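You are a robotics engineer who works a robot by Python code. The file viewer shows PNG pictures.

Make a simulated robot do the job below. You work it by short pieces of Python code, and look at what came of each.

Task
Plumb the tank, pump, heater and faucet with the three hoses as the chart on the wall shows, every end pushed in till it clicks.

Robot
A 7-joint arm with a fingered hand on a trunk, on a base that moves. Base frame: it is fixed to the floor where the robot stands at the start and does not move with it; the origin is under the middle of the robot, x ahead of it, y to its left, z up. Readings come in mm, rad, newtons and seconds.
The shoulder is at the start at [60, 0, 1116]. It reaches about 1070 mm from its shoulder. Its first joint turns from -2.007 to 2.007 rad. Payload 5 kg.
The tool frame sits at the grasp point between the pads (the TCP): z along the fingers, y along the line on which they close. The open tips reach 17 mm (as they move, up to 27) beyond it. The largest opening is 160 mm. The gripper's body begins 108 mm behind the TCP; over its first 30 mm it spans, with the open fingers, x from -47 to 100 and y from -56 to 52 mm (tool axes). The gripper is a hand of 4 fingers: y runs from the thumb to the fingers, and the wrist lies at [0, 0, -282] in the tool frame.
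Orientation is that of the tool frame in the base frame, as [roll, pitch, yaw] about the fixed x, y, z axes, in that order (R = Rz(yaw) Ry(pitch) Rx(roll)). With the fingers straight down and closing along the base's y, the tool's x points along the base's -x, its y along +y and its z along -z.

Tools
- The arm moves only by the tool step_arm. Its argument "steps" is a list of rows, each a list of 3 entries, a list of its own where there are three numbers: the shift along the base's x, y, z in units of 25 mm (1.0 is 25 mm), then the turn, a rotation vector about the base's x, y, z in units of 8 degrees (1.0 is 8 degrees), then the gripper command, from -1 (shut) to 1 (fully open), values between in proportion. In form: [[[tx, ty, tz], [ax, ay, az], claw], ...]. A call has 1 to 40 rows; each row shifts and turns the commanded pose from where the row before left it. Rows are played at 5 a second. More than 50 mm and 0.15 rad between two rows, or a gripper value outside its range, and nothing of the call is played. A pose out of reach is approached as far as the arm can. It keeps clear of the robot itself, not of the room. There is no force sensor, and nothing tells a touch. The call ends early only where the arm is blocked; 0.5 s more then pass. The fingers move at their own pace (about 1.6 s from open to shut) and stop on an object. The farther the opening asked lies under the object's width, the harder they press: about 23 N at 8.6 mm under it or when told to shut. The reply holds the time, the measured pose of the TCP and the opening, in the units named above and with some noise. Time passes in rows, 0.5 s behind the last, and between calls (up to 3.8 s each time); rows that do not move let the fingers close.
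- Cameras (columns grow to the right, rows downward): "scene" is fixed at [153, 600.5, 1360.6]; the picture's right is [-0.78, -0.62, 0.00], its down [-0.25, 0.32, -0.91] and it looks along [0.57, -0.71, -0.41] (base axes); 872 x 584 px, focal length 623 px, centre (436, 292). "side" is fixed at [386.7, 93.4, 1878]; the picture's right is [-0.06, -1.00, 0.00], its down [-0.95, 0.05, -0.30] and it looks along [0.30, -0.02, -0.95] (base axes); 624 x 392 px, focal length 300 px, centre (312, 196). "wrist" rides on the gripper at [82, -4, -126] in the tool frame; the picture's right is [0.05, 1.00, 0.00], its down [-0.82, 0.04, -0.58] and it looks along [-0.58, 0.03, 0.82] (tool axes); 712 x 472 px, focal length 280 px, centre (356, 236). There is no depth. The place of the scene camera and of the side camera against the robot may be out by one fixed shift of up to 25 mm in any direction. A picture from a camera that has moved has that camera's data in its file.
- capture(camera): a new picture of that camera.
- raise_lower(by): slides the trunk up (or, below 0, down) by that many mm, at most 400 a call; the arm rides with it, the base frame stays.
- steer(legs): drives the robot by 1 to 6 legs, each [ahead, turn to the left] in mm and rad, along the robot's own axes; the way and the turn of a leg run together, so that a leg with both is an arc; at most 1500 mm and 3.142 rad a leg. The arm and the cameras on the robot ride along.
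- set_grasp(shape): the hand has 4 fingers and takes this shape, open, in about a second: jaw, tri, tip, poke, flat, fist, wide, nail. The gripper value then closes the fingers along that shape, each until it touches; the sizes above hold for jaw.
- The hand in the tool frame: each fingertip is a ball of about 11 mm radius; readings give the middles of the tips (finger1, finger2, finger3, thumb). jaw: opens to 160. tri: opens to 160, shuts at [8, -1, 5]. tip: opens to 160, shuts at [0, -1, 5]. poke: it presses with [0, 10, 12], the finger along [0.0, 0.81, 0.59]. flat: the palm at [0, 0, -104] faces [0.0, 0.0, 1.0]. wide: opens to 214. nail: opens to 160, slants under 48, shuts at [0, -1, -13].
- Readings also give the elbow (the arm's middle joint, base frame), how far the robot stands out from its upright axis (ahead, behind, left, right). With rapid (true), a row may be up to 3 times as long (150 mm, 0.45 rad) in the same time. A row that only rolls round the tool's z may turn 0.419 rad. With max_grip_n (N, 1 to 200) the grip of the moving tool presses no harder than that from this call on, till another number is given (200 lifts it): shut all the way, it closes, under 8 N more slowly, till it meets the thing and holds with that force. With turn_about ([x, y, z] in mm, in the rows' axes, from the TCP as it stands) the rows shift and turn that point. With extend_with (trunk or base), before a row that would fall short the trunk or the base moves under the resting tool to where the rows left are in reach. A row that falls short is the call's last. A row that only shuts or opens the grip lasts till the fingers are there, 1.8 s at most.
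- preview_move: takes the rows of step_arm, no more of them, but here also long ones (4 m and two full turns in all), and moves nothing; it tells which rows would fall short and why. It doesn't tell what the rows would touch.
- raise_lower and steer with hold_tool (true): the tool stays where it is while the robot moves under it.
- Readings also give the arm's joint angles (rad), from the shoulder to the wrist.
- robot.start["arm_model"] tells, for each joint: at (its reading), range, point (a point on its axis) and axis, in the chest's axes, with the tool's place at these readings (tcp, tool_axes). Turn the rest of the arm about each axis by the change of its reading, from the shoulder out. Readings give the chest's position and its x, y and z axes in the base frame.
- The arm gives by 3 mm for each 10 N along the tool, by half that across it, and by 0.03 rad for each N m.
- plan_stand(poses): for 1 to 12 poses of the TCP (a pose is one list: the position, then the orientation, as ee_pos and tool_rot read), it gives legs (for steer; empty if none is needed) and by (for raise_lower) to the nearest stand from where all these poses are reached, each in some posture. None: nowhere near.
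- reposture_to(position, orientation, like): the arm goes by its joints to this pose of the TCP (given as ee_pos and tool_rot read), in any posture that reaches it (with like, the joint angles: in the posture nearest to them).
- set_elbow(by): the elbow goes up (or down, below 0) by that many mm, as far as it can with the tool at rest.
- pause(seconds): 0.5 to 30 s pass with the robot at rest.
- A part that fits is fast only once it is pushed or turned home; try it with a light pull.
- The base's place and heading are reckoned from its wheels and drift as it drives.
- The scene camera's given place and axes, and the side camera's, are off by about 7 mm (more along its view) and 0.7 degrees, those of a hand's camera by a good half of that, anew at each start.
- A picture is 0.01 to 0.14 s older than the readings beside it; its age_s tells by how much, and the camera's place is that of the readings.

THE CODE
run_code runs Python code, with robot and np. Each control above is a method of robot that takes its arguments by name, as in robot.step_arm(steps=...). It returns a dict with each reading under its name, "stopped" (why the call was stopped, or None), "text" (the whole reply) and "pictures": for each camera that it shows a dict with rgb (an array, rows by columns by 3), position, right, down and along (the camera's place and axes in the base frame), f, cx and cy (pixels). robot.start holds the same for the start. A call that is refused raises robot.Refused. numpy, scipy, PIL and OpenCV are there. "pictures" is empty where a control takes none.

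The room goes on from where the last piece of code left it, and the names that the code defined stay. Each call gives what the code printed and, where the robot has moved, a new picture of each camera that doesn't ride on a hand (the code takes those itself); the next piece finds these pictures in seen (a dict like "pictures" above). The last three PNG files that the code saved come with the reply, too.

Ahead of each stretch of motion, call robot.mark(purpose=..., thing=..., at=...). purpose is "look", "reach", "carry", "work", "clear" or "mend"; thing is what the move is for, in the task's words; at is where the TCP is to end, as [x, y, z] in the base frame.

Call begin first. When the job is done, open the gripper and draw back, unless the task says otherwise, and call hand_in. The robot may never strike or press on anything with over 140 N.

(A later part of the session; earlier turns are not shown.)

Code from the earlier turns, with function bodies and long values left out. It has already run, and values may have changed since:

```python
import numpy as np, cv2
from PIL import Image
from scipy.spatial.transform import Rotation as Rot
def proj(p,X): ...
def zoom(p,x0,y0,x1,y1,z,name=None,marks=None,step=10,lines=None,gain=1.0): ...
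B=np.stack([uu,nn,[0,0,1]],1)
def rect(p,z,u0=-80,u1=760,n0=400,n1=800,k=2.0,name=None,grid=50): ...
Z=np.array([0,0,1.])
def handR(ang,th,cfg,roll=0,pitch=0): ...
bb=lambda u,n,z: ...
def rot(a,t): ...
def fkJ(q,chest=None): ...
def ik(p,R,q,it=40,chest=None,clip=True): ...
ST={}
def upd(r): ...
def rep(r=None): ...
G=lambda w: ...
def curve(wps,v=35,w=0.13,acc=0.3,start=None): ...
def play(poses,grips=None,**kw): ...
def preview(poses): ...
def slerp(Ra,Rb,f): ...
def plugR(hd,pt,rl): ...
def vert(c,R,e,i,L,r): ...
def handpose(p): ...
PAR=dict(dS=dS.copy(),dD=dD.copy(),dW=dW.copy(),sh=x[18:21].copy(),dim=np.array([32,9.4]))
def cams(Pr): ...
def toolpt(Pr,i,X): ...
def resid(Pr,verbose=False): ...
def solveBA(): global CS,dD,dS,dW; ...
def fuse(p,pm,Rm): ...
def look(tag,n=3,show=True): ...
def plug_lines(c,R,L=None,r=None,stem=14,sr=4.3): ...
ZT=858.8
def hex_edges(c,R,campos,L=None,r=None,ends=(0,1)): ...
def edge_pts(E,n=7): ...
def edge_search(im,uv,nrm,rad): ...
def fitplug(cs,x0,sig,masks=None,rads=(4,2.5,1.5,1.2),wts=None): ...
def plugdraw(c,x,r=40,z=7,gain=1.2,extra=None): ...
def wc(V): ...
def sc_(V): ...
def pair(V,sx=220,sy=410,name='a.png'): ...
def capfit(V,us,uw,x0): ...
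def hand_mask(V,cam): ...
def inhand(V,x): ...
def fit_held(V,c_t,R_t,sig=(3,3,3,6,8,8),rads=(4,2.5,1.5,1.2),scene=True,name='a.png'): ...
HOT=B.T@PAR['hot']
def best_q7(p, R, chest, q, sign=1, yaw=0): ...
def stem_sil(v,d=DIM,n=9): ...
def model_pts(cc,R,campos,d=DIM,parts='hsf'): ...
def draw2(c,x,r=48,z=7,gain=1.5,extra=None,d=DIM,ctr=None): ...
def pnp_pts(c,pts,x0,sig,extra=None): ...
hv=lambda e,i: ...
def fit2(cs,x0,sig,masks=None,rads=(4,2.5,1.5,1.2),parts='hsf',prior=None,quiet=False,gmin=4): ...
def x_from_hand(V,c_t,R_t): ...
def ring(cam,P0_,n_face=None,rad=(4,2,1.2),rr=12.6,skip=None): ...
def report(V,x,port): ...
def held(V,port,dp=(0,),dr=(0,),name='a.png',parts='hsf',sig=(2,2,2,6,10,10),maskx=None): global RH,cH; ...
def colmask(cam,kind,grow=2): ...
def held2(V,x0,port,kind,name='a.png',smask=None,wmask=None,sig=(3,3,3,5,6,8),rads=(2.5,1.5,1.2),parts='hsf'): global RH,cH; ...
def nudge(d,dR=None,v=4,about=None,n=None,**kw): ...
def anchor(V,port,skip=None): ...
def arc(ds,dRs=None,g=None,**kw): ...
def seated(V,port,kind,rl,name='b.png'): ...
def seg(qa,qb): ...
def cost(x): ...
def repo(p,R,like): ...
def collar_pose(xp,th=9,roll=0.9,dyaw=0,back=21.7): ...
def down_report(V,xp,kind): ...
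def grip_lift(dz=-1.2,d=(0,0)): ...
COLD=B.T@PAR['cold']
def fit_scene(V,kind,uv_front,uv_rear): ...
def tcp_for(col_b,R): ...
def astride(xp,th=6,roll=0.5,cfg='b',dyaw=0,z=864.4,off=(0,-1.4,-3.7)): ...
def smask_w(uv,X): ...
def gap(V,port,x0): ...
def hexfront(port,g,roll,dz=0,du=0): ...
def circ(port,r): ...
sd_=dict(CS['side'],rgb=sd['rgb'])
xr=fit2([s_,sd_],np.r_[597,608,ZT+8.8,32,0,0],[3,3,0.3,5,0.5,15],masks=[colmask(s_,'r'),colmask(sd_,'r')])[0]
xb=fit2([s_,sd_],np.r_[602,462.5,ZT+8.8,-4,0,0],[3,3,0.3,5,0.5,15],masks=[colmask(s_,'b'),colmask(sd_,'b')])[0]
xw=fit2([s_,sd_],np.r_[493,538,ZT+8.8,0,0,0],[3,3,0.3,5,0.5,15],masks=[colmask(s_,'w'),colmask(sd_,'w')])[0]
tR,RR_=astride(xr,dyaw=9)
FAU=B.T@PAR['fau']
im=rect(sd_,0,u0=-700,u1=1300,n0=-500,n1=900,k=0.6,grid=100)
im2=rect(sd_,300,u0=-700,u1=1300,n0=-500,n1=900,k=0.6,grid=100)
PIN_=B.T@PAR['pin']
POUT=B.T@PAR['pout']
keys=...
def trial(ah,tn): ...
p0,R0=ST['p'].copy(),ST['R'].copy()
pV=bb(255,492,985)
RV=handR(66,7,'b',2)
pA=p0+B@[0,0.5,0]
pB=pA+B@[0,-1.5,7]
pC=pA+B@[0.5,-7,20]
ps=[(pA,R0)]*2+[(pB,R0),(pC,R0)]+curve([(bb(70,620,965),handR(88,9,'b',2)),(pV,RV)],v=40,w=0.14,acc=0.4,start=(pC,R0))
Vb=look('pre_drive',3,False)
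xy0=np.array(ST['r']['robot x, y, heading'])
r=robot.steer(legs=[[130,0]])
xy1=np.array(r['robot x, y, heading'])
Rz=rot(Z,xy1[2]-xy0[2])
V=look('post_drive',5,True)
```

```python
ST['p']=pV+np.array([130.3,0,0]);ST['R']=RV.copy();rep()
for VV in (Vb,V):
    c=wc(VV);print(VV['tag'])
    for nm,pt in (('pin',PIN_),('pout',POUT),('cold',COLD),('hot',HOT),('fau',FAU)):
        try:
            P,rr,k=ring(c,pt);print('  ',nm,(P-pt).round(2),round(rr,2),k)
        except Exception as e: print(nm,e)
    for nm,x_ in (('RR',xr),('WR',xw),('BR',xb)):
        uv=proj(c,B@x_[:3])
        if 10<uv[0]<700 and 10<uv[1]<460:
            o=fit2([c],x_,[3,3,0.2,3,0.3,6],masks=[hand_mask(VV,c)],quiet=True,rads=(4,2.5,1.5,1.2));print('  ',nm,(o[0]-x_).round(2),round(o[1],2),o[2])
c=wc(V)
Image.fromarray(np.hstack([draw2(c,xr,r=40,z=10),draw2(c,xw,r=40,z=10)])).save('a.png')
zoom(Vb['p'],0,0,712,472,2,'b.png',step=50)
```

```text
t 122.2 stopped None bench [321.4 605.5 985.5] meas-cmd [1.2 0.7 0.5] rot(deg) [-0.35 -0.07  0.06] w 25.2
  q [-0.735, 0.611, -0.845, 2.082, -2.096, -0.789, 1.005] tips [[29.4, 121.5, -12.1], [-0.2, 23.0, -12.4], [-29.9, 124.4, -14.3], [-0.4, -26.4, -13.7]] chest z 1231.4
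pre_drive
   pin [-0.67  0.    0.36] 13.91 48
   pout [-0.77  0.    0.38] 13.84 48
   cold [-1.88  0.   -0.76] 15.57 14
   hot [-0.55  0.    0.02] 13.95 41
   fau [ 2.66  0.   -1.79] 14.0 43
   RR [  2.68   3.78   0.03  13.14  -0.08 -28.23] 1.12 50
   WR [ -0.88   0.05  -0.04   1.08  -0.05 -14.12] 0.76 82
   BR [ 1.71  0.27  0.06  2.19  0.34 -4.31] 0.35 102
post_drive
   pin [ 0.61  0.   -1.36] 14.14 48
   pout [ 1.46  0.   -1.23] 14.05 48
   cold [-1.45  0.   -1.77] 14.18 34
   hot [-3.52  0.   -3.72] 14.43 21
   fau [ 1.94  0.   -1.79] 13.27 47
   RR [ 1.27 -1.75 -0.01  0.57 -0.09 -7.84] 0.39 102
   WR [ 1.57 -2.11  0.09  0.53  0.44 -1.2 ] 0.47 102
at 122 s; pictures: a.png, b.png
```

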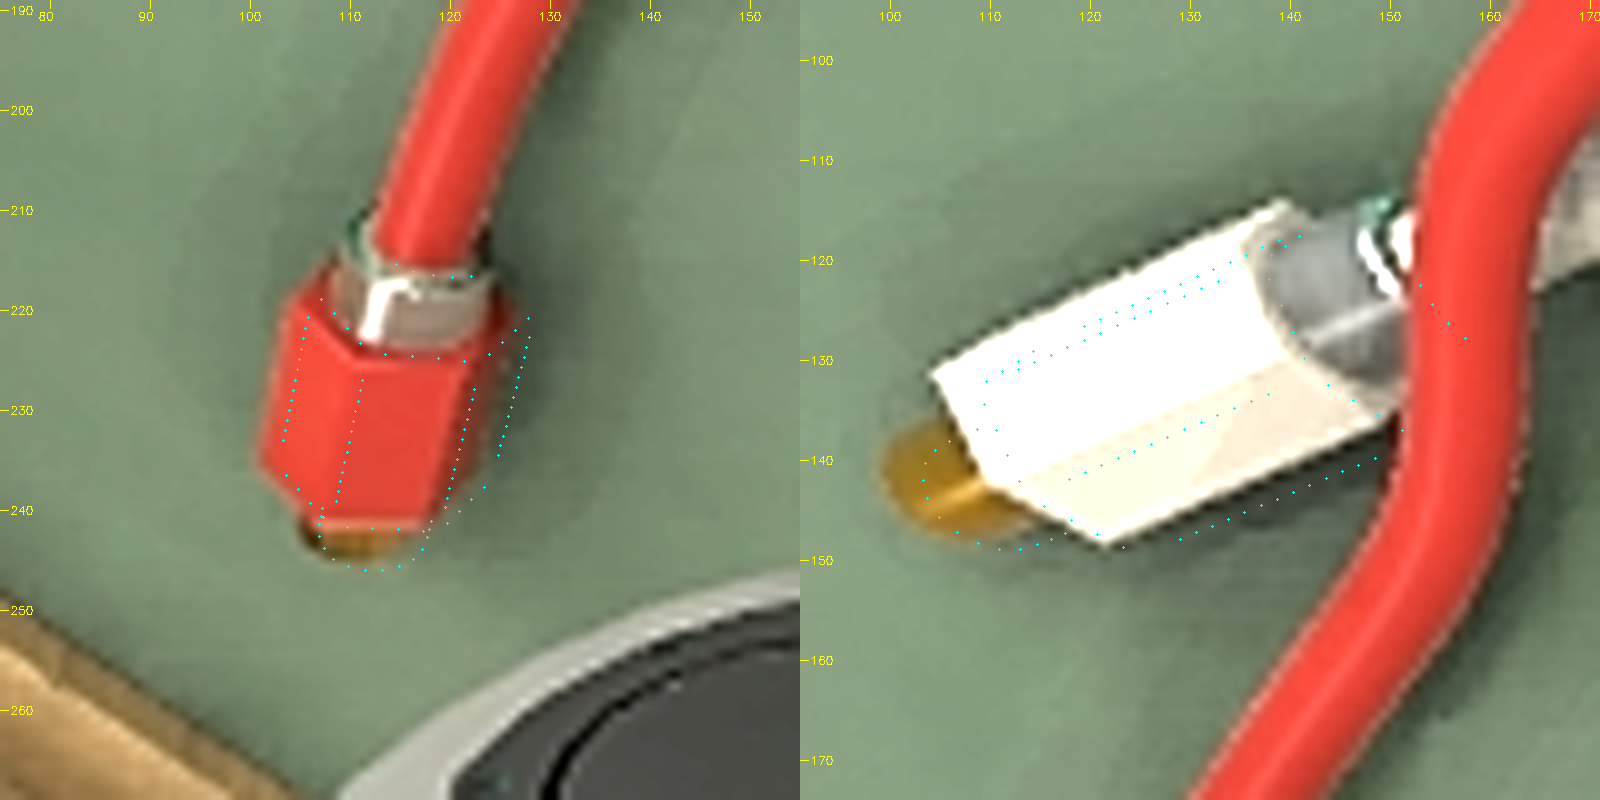

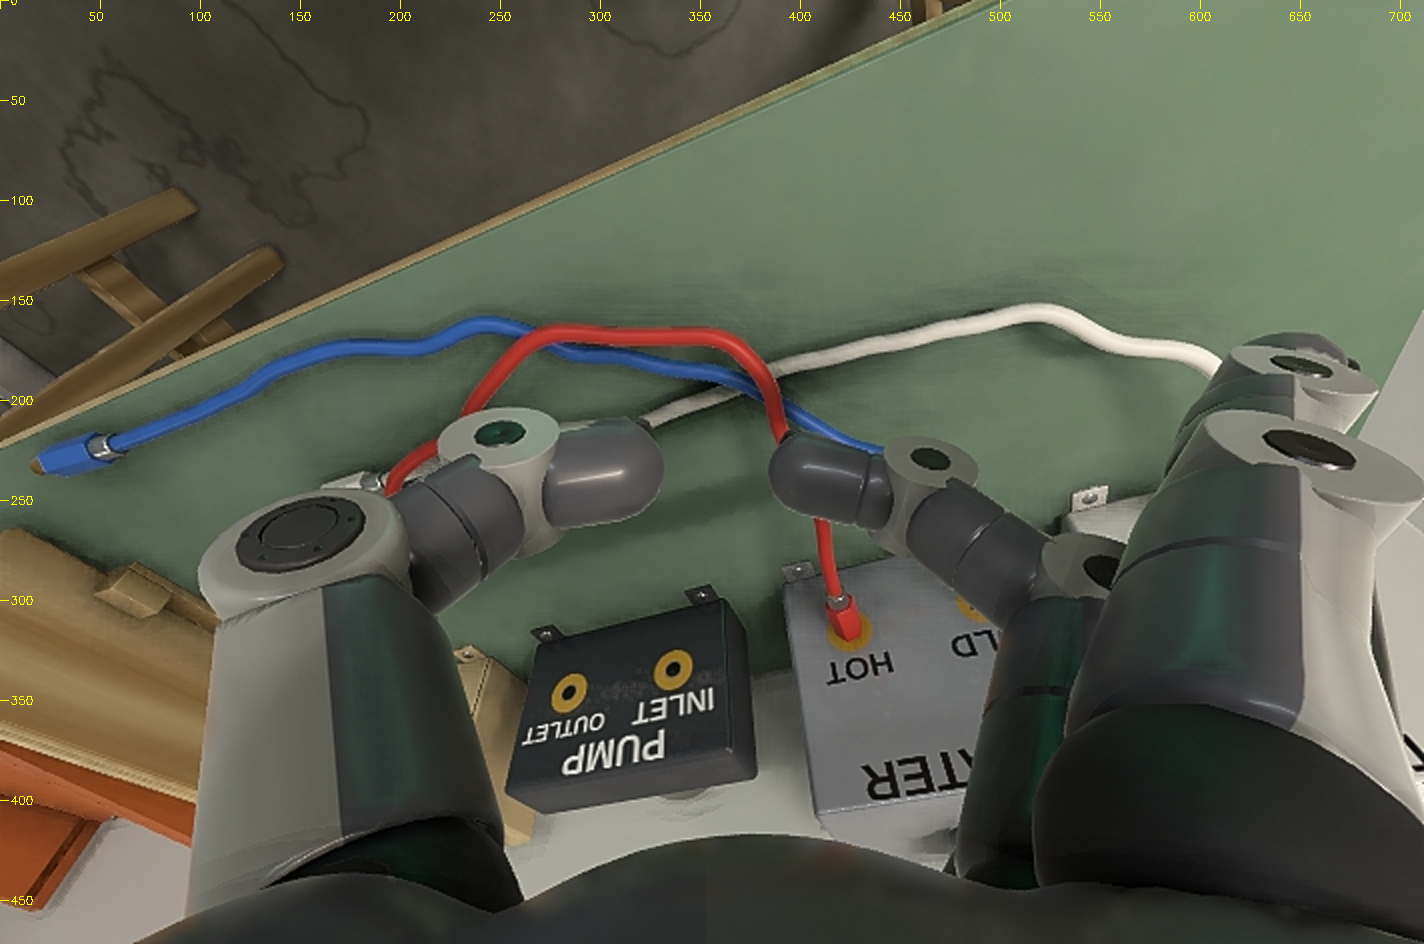

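```python
DRIFT=B@np.array([-0.5,1.5,0])
def pose_of(r):
    return np.array(r['ee_pos'],float)+DRIFT, Rot.from_euler('xyz',r['tool_rot']).as_matrix()
def grab(cam,n=6):
    ps=[robot.capture(camera=cam)['pictures'][cam] for i in range(n)]
    p=dict(ps[0]); p['rgb']=np.mean([q['rgb'].astype(float) for q in ps],0).round().astype(np.uint8)
    for k in ['position','right','down','along']: p[k]=np.mean([np.array(q[k],float) for q in ps],0)
    if cam=='wrist': p['position']=p['position']+DRIFT
    return p
ST['p']=ST['p']+DRIFT+B@[0.6,0,0];upd(ST['r'])
xr[5]=-4
tR,RR_=astride(xr+[0.4,-0.2,0,0.3,0,0],dyaw=7,z=864.8)
def descend(t,R): return [(t+[0,0,12],R),(t+[0,0,5],R),(t+[0,0,1],R),(t,R)]
ps=curve([(bb(470,592,975),handR(52,6,'b',1)),(tR+B@[-10,-3,62],handR(41,6,'b',0.5)),(tR+[0,0,22],RR_)],v=34,w=0.14,acc=0.35)+descend(tR,RR_)
for p,R in ps: print((B.T@p).round(0),'spare',(B.T@(p+R@[-30,124,-15])).round(0))
robot.mark(purpose='reach',thing='red hose, right end (lies across the white plug)',at=list(np.round(tR,1)))
play(ps,G(25))
V=look('RRdown',3,False)
xr2,cH,RH=down_report(V,xr,'r')
```

```text
[332. 605. 985.] spare [ 232.  682. 1008.]
[355. 601. 984.] spare [ 258.  683. 1007.]
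[388. 597. 983.] spare [ 295.  684. 1005.]
[421. 594. 980.] spare [ 333.  685. 1002.]
[454. 592. 977.] spare [371. 688. 998.]
[487. 592. 972.] spare [409. 693. 992.]
[518. 592. 961.] spare [446. 697. 981.]
[547. 592. 946.] spare [481. 701. 965.]
[568. 593. 921.] spare [509. 705. 940.]
[574. 595. 898.] spare [517. 708. 917.]
[576. 596. 887.] spare [518. 709. 906.]
[576. 596. 877.] spare [518. 709. 896.]
[576. 596. 870.] spare [518. 709. 889.]
[576. 596. 866.] spare [518. 709. 885.]
[576. 596. 865.] spare [518. 709. 884.]
t 125.6 stopped None bench [574.7 594.4 865.6] meas-cmd [-1.  -1.3  0.8] rot(deg) [-0.25 -0.08  0.02] w 25.2
  q [-0.185, 1.121, -0.761, 1.515, -1.892, -0.942, 1.225] tips [[29.4, 121.5, -12.1], [-0.2, 23.0, -12.4], [-29.9, 124.4, -14.3], [-0.4, -26.4, -13.7]] chest z 1231.1
view 46 fused-cmd [-1.46 -1.26 -0.08] [-0.23 -0.07 -0.01]
plug [591.39 604.42 869.16  30.93  -1.92   0.81] sd [0.26 0.2  0.29 0.23 0.31 0.58] rms 0.77 164
in hand: centre [-20.   -3.2  -2.4] tilt 7.8 side -8.7
collar in hand [ 1.1  0.  -5.3]
tips [array([473.3, 668.5,  15.5]), array([558.8, 611.4,  18.4]), array([516.7, 708.2,  23.8]), array([590.3, 573.4,  19.5])]
at 126 s; pictures: scene, side, a.png
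```

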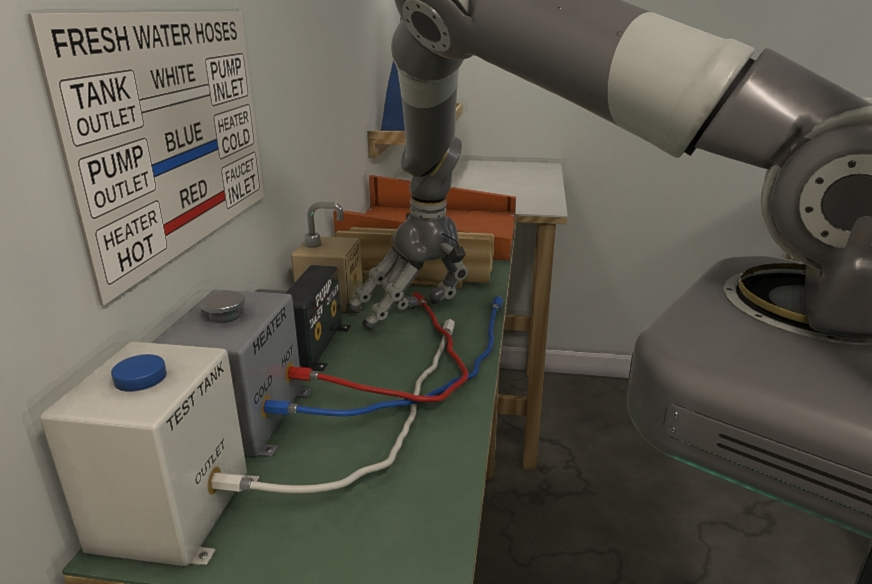

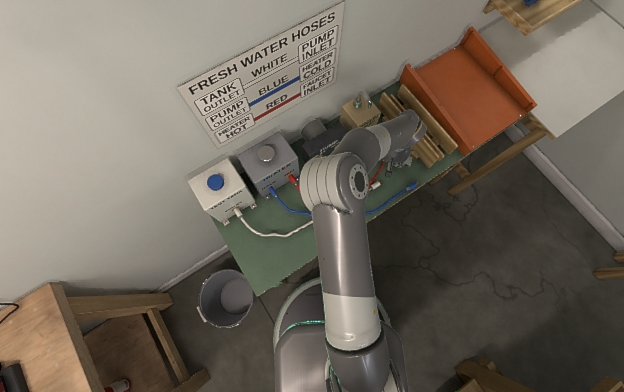

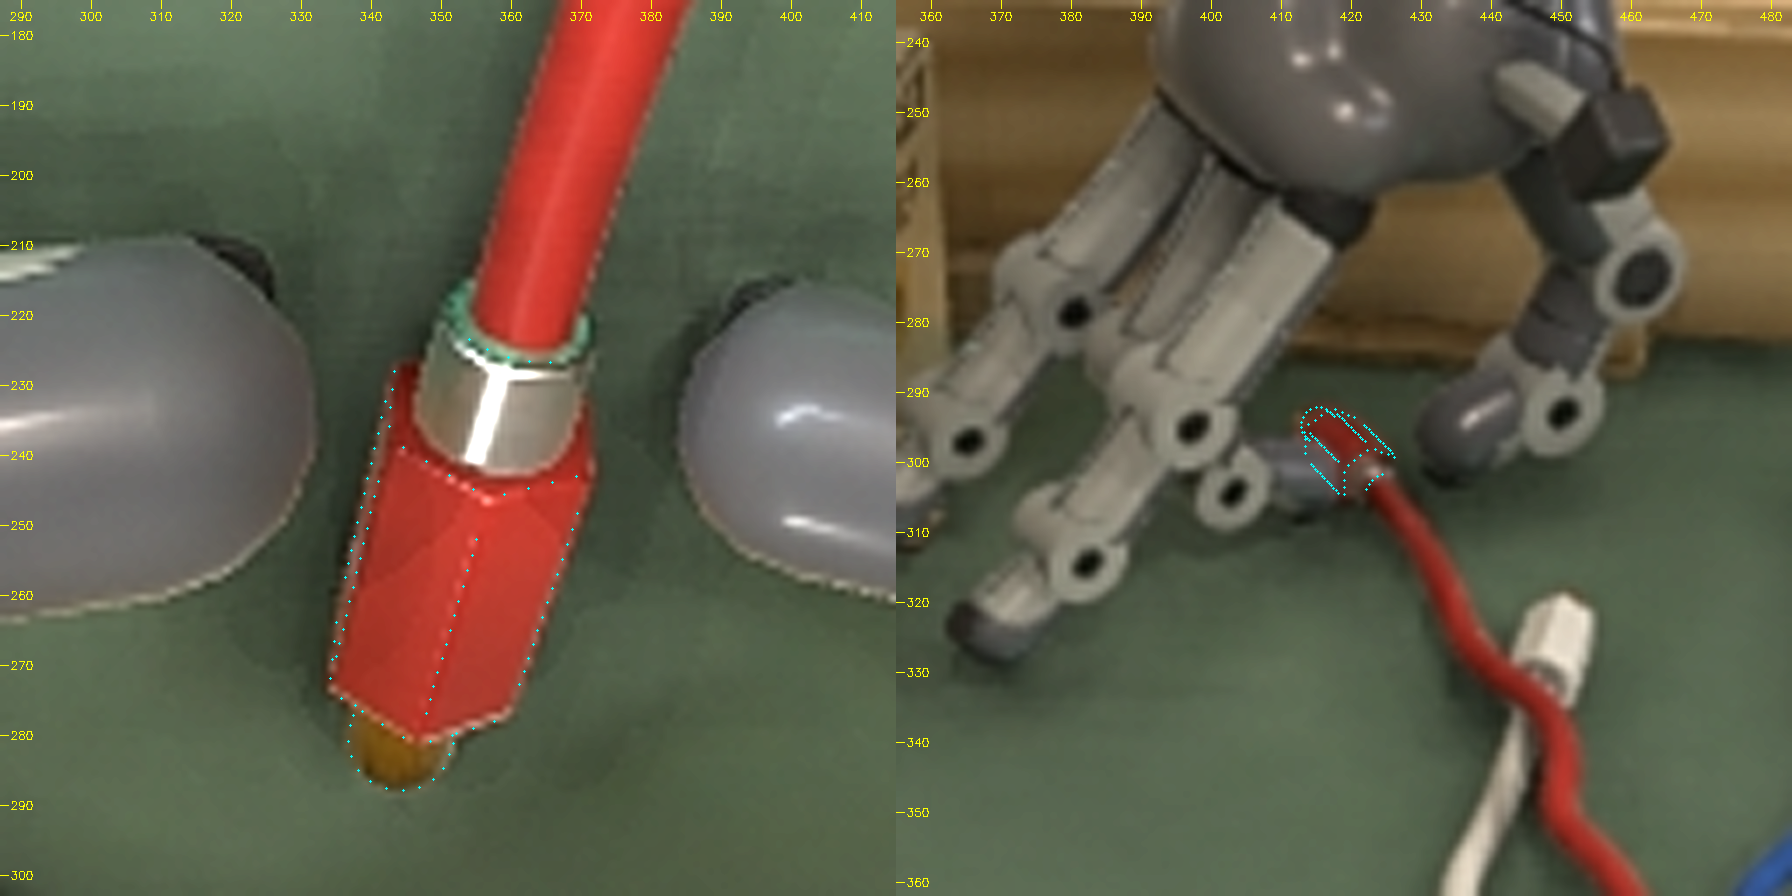

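```python
p1=ST['p']+ST['R']@[0,1.2,0]+[0,0,-1.1];R_=ST['R']
play([(p1,R_)]*3,[ST['g'],-1,-1],max_grip_n=8)
COL=np.array([0.0,-2.5,-4.0])
Rpk=handR(33,6,'b',3);pPk=tcp_for([585,536,869.5],Rpk)
if ST['w']>3:
    robot.mark(purpose='carry',thing='red hose end, laid aside to free the white plug',at=list(np.round(pPk,1)))
    play([(p1+[0,0,8],R_),(p1+B@[0,-1,16],R_),(p1+B@[0,-2,24],R_)],-1)
V=look('rr_lift',3,False)
Image.fromarray(np.vstack([zoom(V['p'],230,150,480,300,5,gain=1.0),zoom(V['scene'],310,230,560,370,5,gain=1.3)])).save('a.png')
```

```text
t 127.3 stopped None bench [572.9 596.1 864.6] meas-cmd [-2.  -0.5  0.9] rot(deg) [-0.25 -0.08  0.02] w 6.5
  q [-0.187, 1.122, -0.759, 1.513, -1.892, -0.941, 1.229] tips [[29.7, 116.1, -7.9], [-0.5, 10.4, -13.5], [-29.8, 115.6, -7.9], [-0.5, -18.5, -14.2]] chest z 1231.1
t 128.4 stopped None bench [573.4 593.7 889. ] meas-cmd [-1.6 -0.9  1.3] rot(deg) [-0.25 -0.08  0.02] w 4.6
  q [-0.199, 1.082, -0.782, 1.534, -1.908, -0.97, 1.243] tips [[30.5, 95.8, 4.3], [-0.3, 11.0, -12.5], [-29.5, 100.0, 2.4], [-0.2, -16.8, -13.8]] chest z 1231.0
view 47 fused-cmd [-1.29 -1.18  0.36] [-0.24 -0.08 -0.01]
at 128 s; pictures: scene, side, a.png
```

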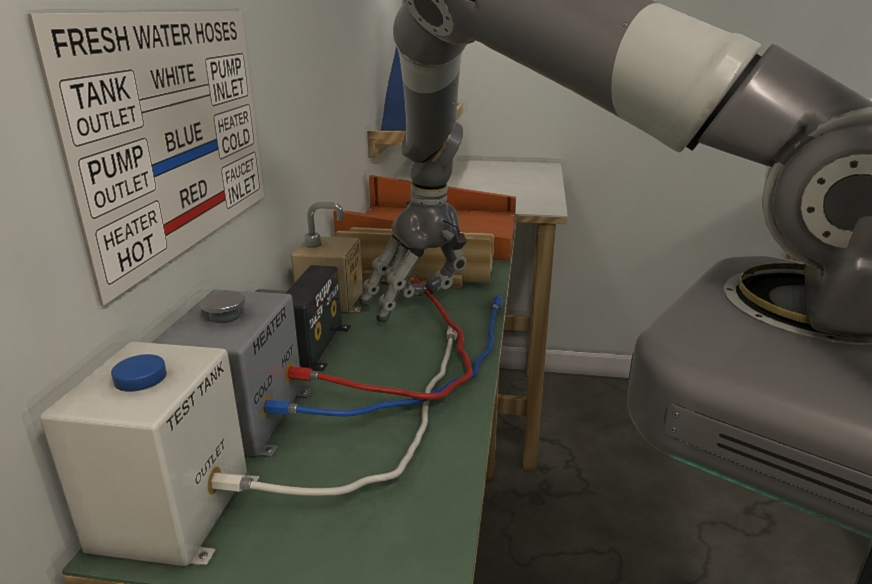

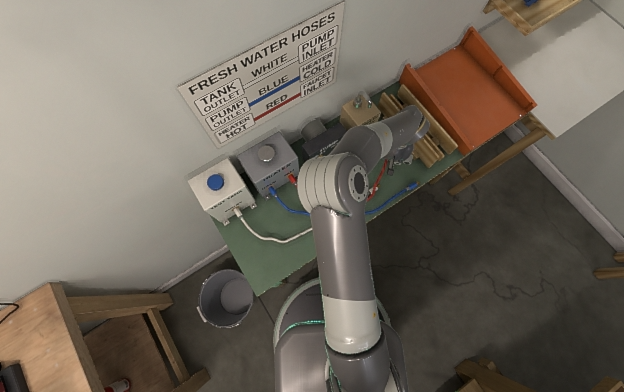

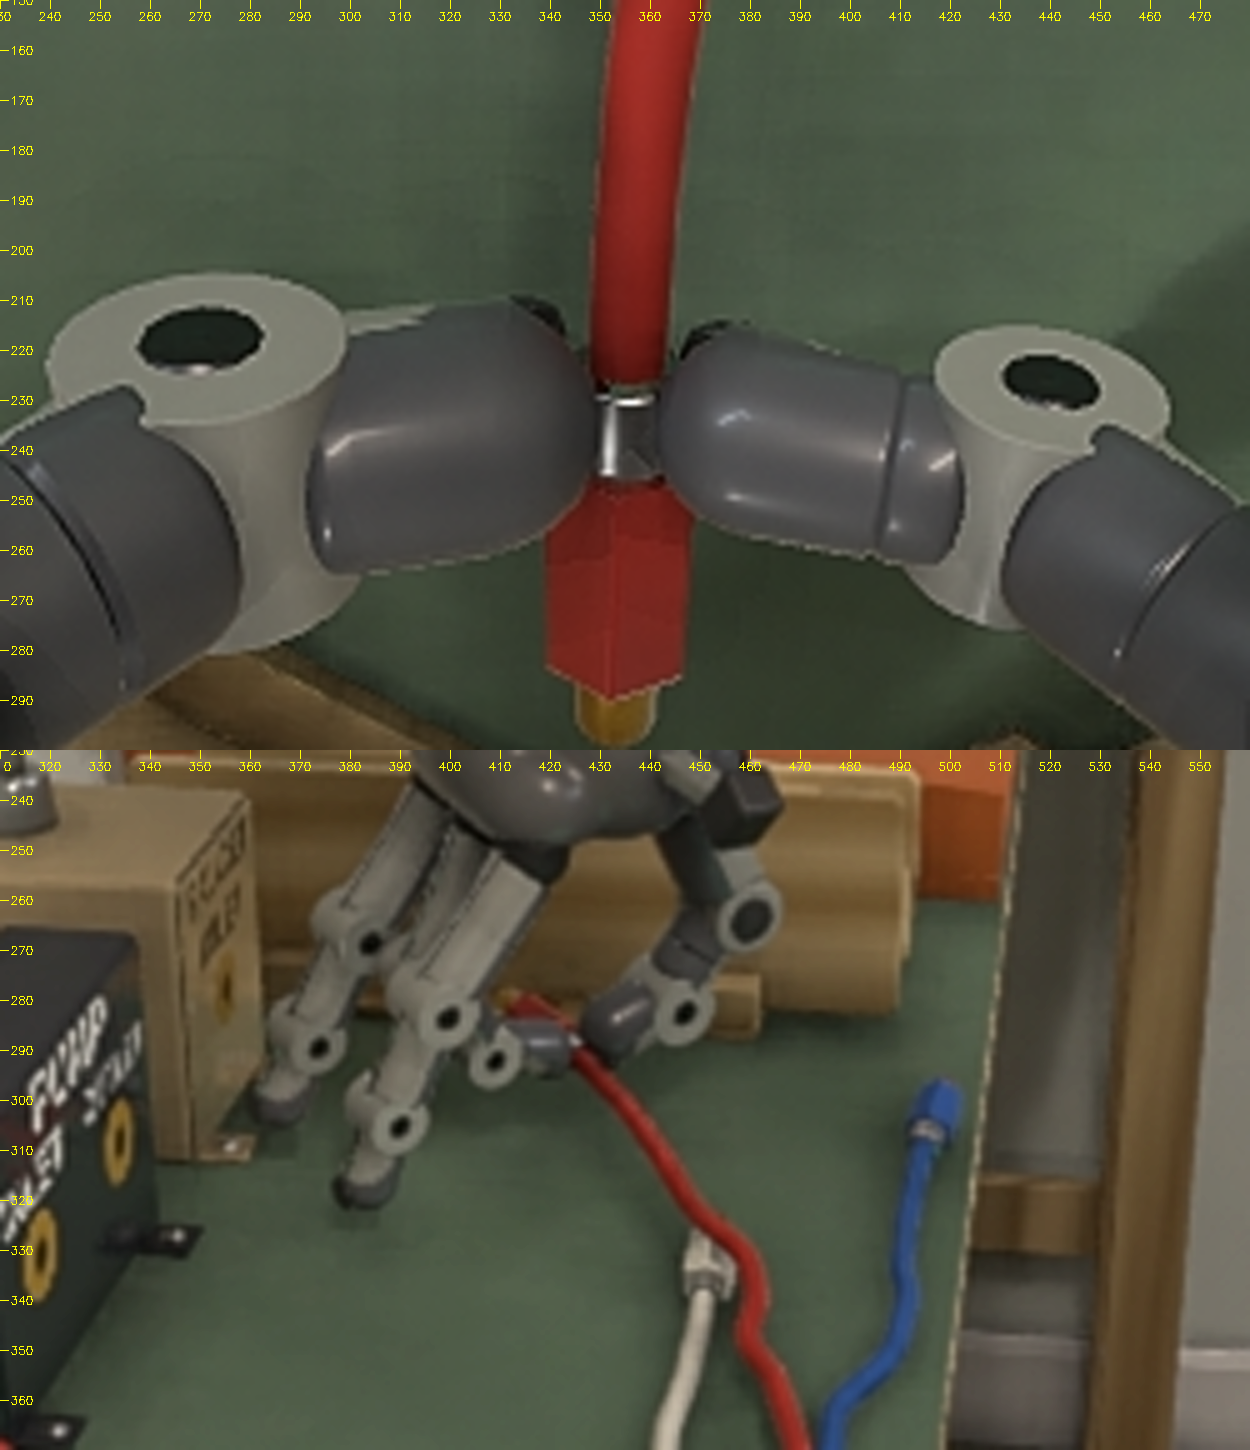

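```python
s_=dict(CS['scene'],rgb=grab('scene',12)['rgb'])
Image.fromarray(np.vstack([rect(s_,ZT+6,u0=0,u1=700,n0=430,n1=740,k=2.4),rect(wc(V),ZT+8,u0=0,u1=700,n0=430,n1=740,k=2.4)])).save('b.png')
zoom(s_,390,275,520,415,10,'a.png',gain=1.4)
```

```text
at 128 s; pictures: b.png, a.png
```

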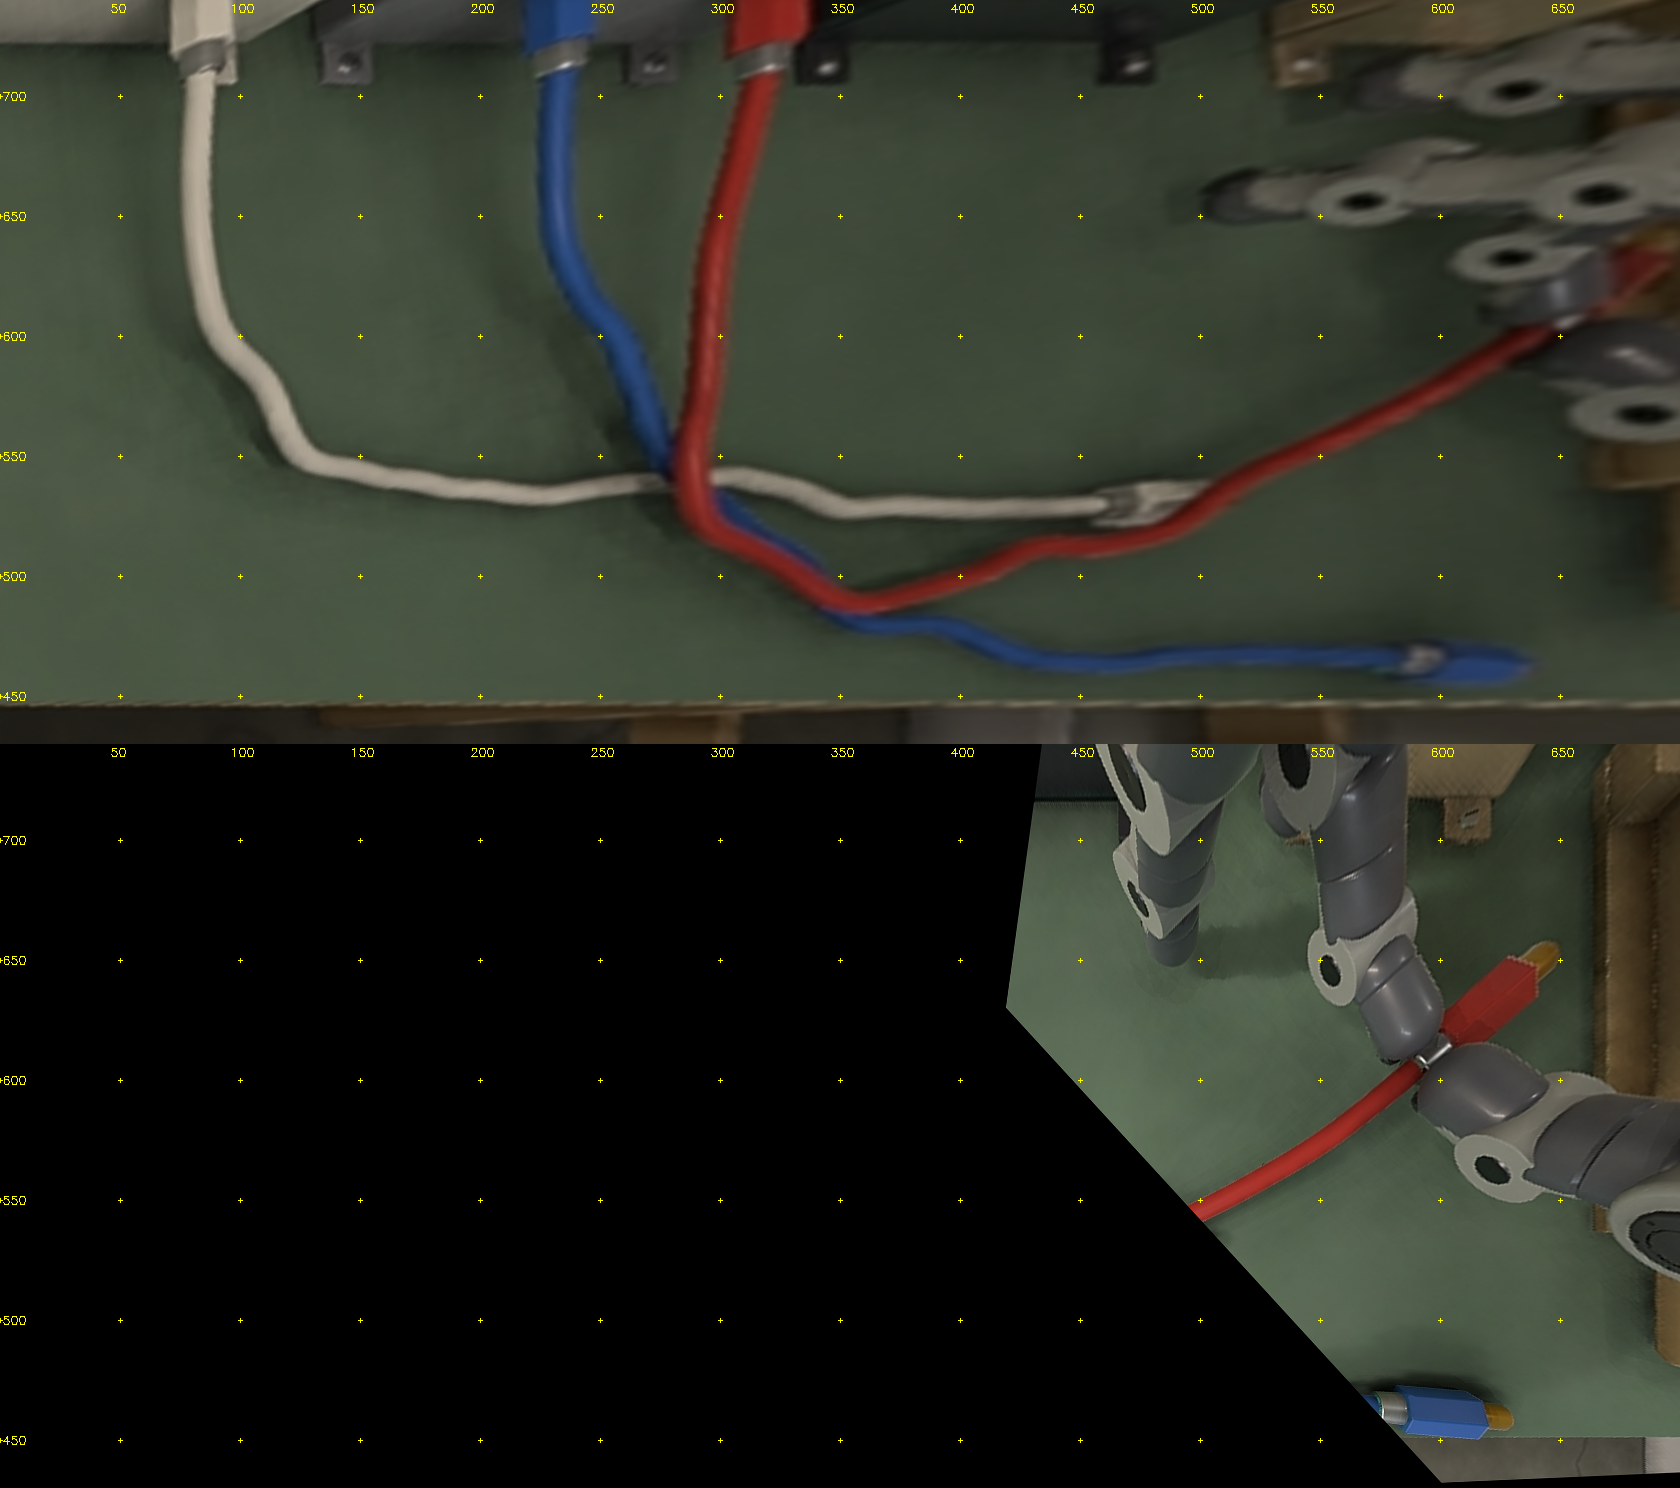

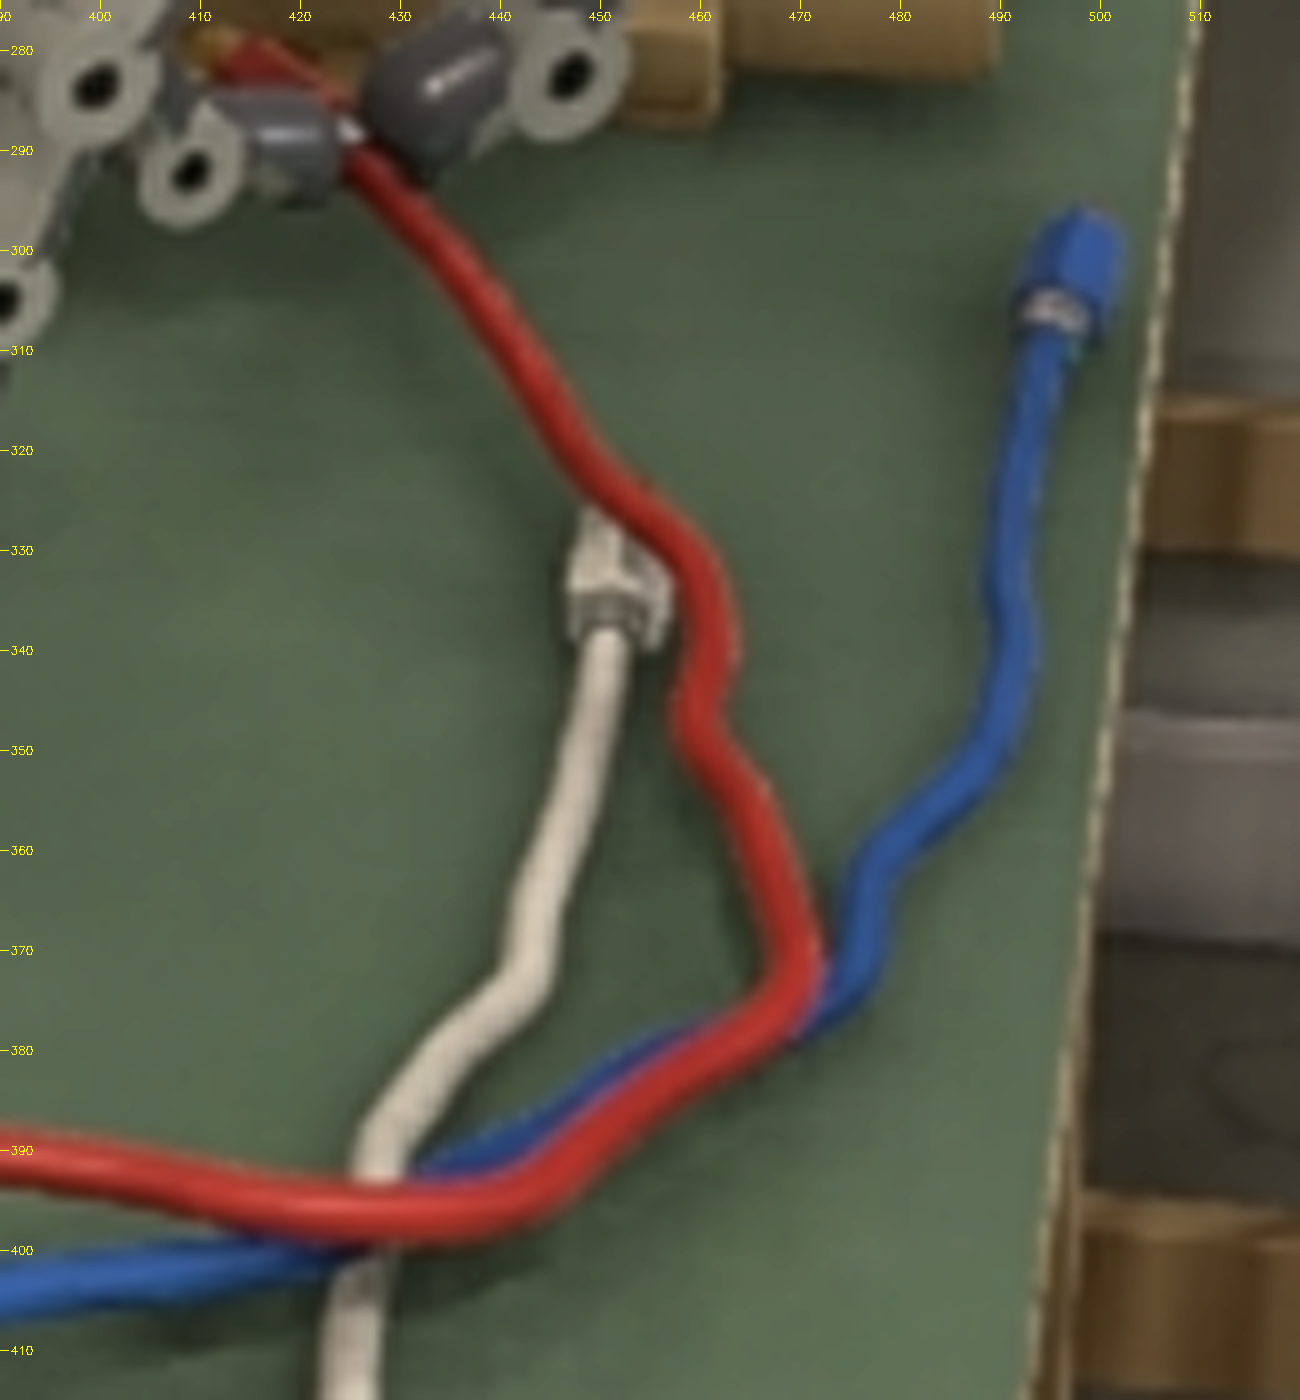

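```python
def wp(c,hd,th,rl=1.5):
    R=handR(hd,th,'b',rl);return (tcp_for(c,R),R)
wps=[wp([583,563,914],30,12),wp([598,520,916],15,13),wp([603,493,902],7,10),wp([601,494,888],14,8,2.5),wp([596,511,877],25,6,3),wp([591,526,869.5],33,6,3)]
ps=curve(wps,v=15,w=0.10,acc=0.3);print(len(ps));preview(ps)
play(ps,-1)
V=look('rr_park',3,False)
s_=sc_(V)
Image.fromarray(np.vstack([rect(s_,ZT+6,u0=0,u1=700,n0=430,n1=740,k=2.4),rect(wc(V),ZT+8,u0=0,u1=700,n0=430,n1=740,k=2.4)])).save('b.png')
zoom(s_,390,275,520,415,10,'a.png',gain=1.4)
```

```text
15
every row is in reach
fingertips at the last pose, as now bent (base frame): [[767.0, -149.0, 864.0], [753.0, -238.0, 879.0], [822.0, -172.0, 872.0], [741.0, -263.0, 879.0]]
t 131.9 stopped None bench [591.  527.1 869.3] meas-cmd [ 1.1 -1.4  3.6] rot(deg) [0.56 0.6  0.1 ] w 3.5
  q [-0.073, 1.058, -0.735, 1.632, -1.829, -0.922, 1.117] tips [[30.5, 95.8, 4.3], [-0.3, 11.0, -12.5], [-29.5, 100.0, 2.4], [0.0, -15.7, -14.2]] chest z 1232.1
view 48 fused-cmd [ 0.87 -1.83  3.64] [0.57 0.64 0.1 ]
at 132 s; pictures: scene, side, b.png, a.png
```

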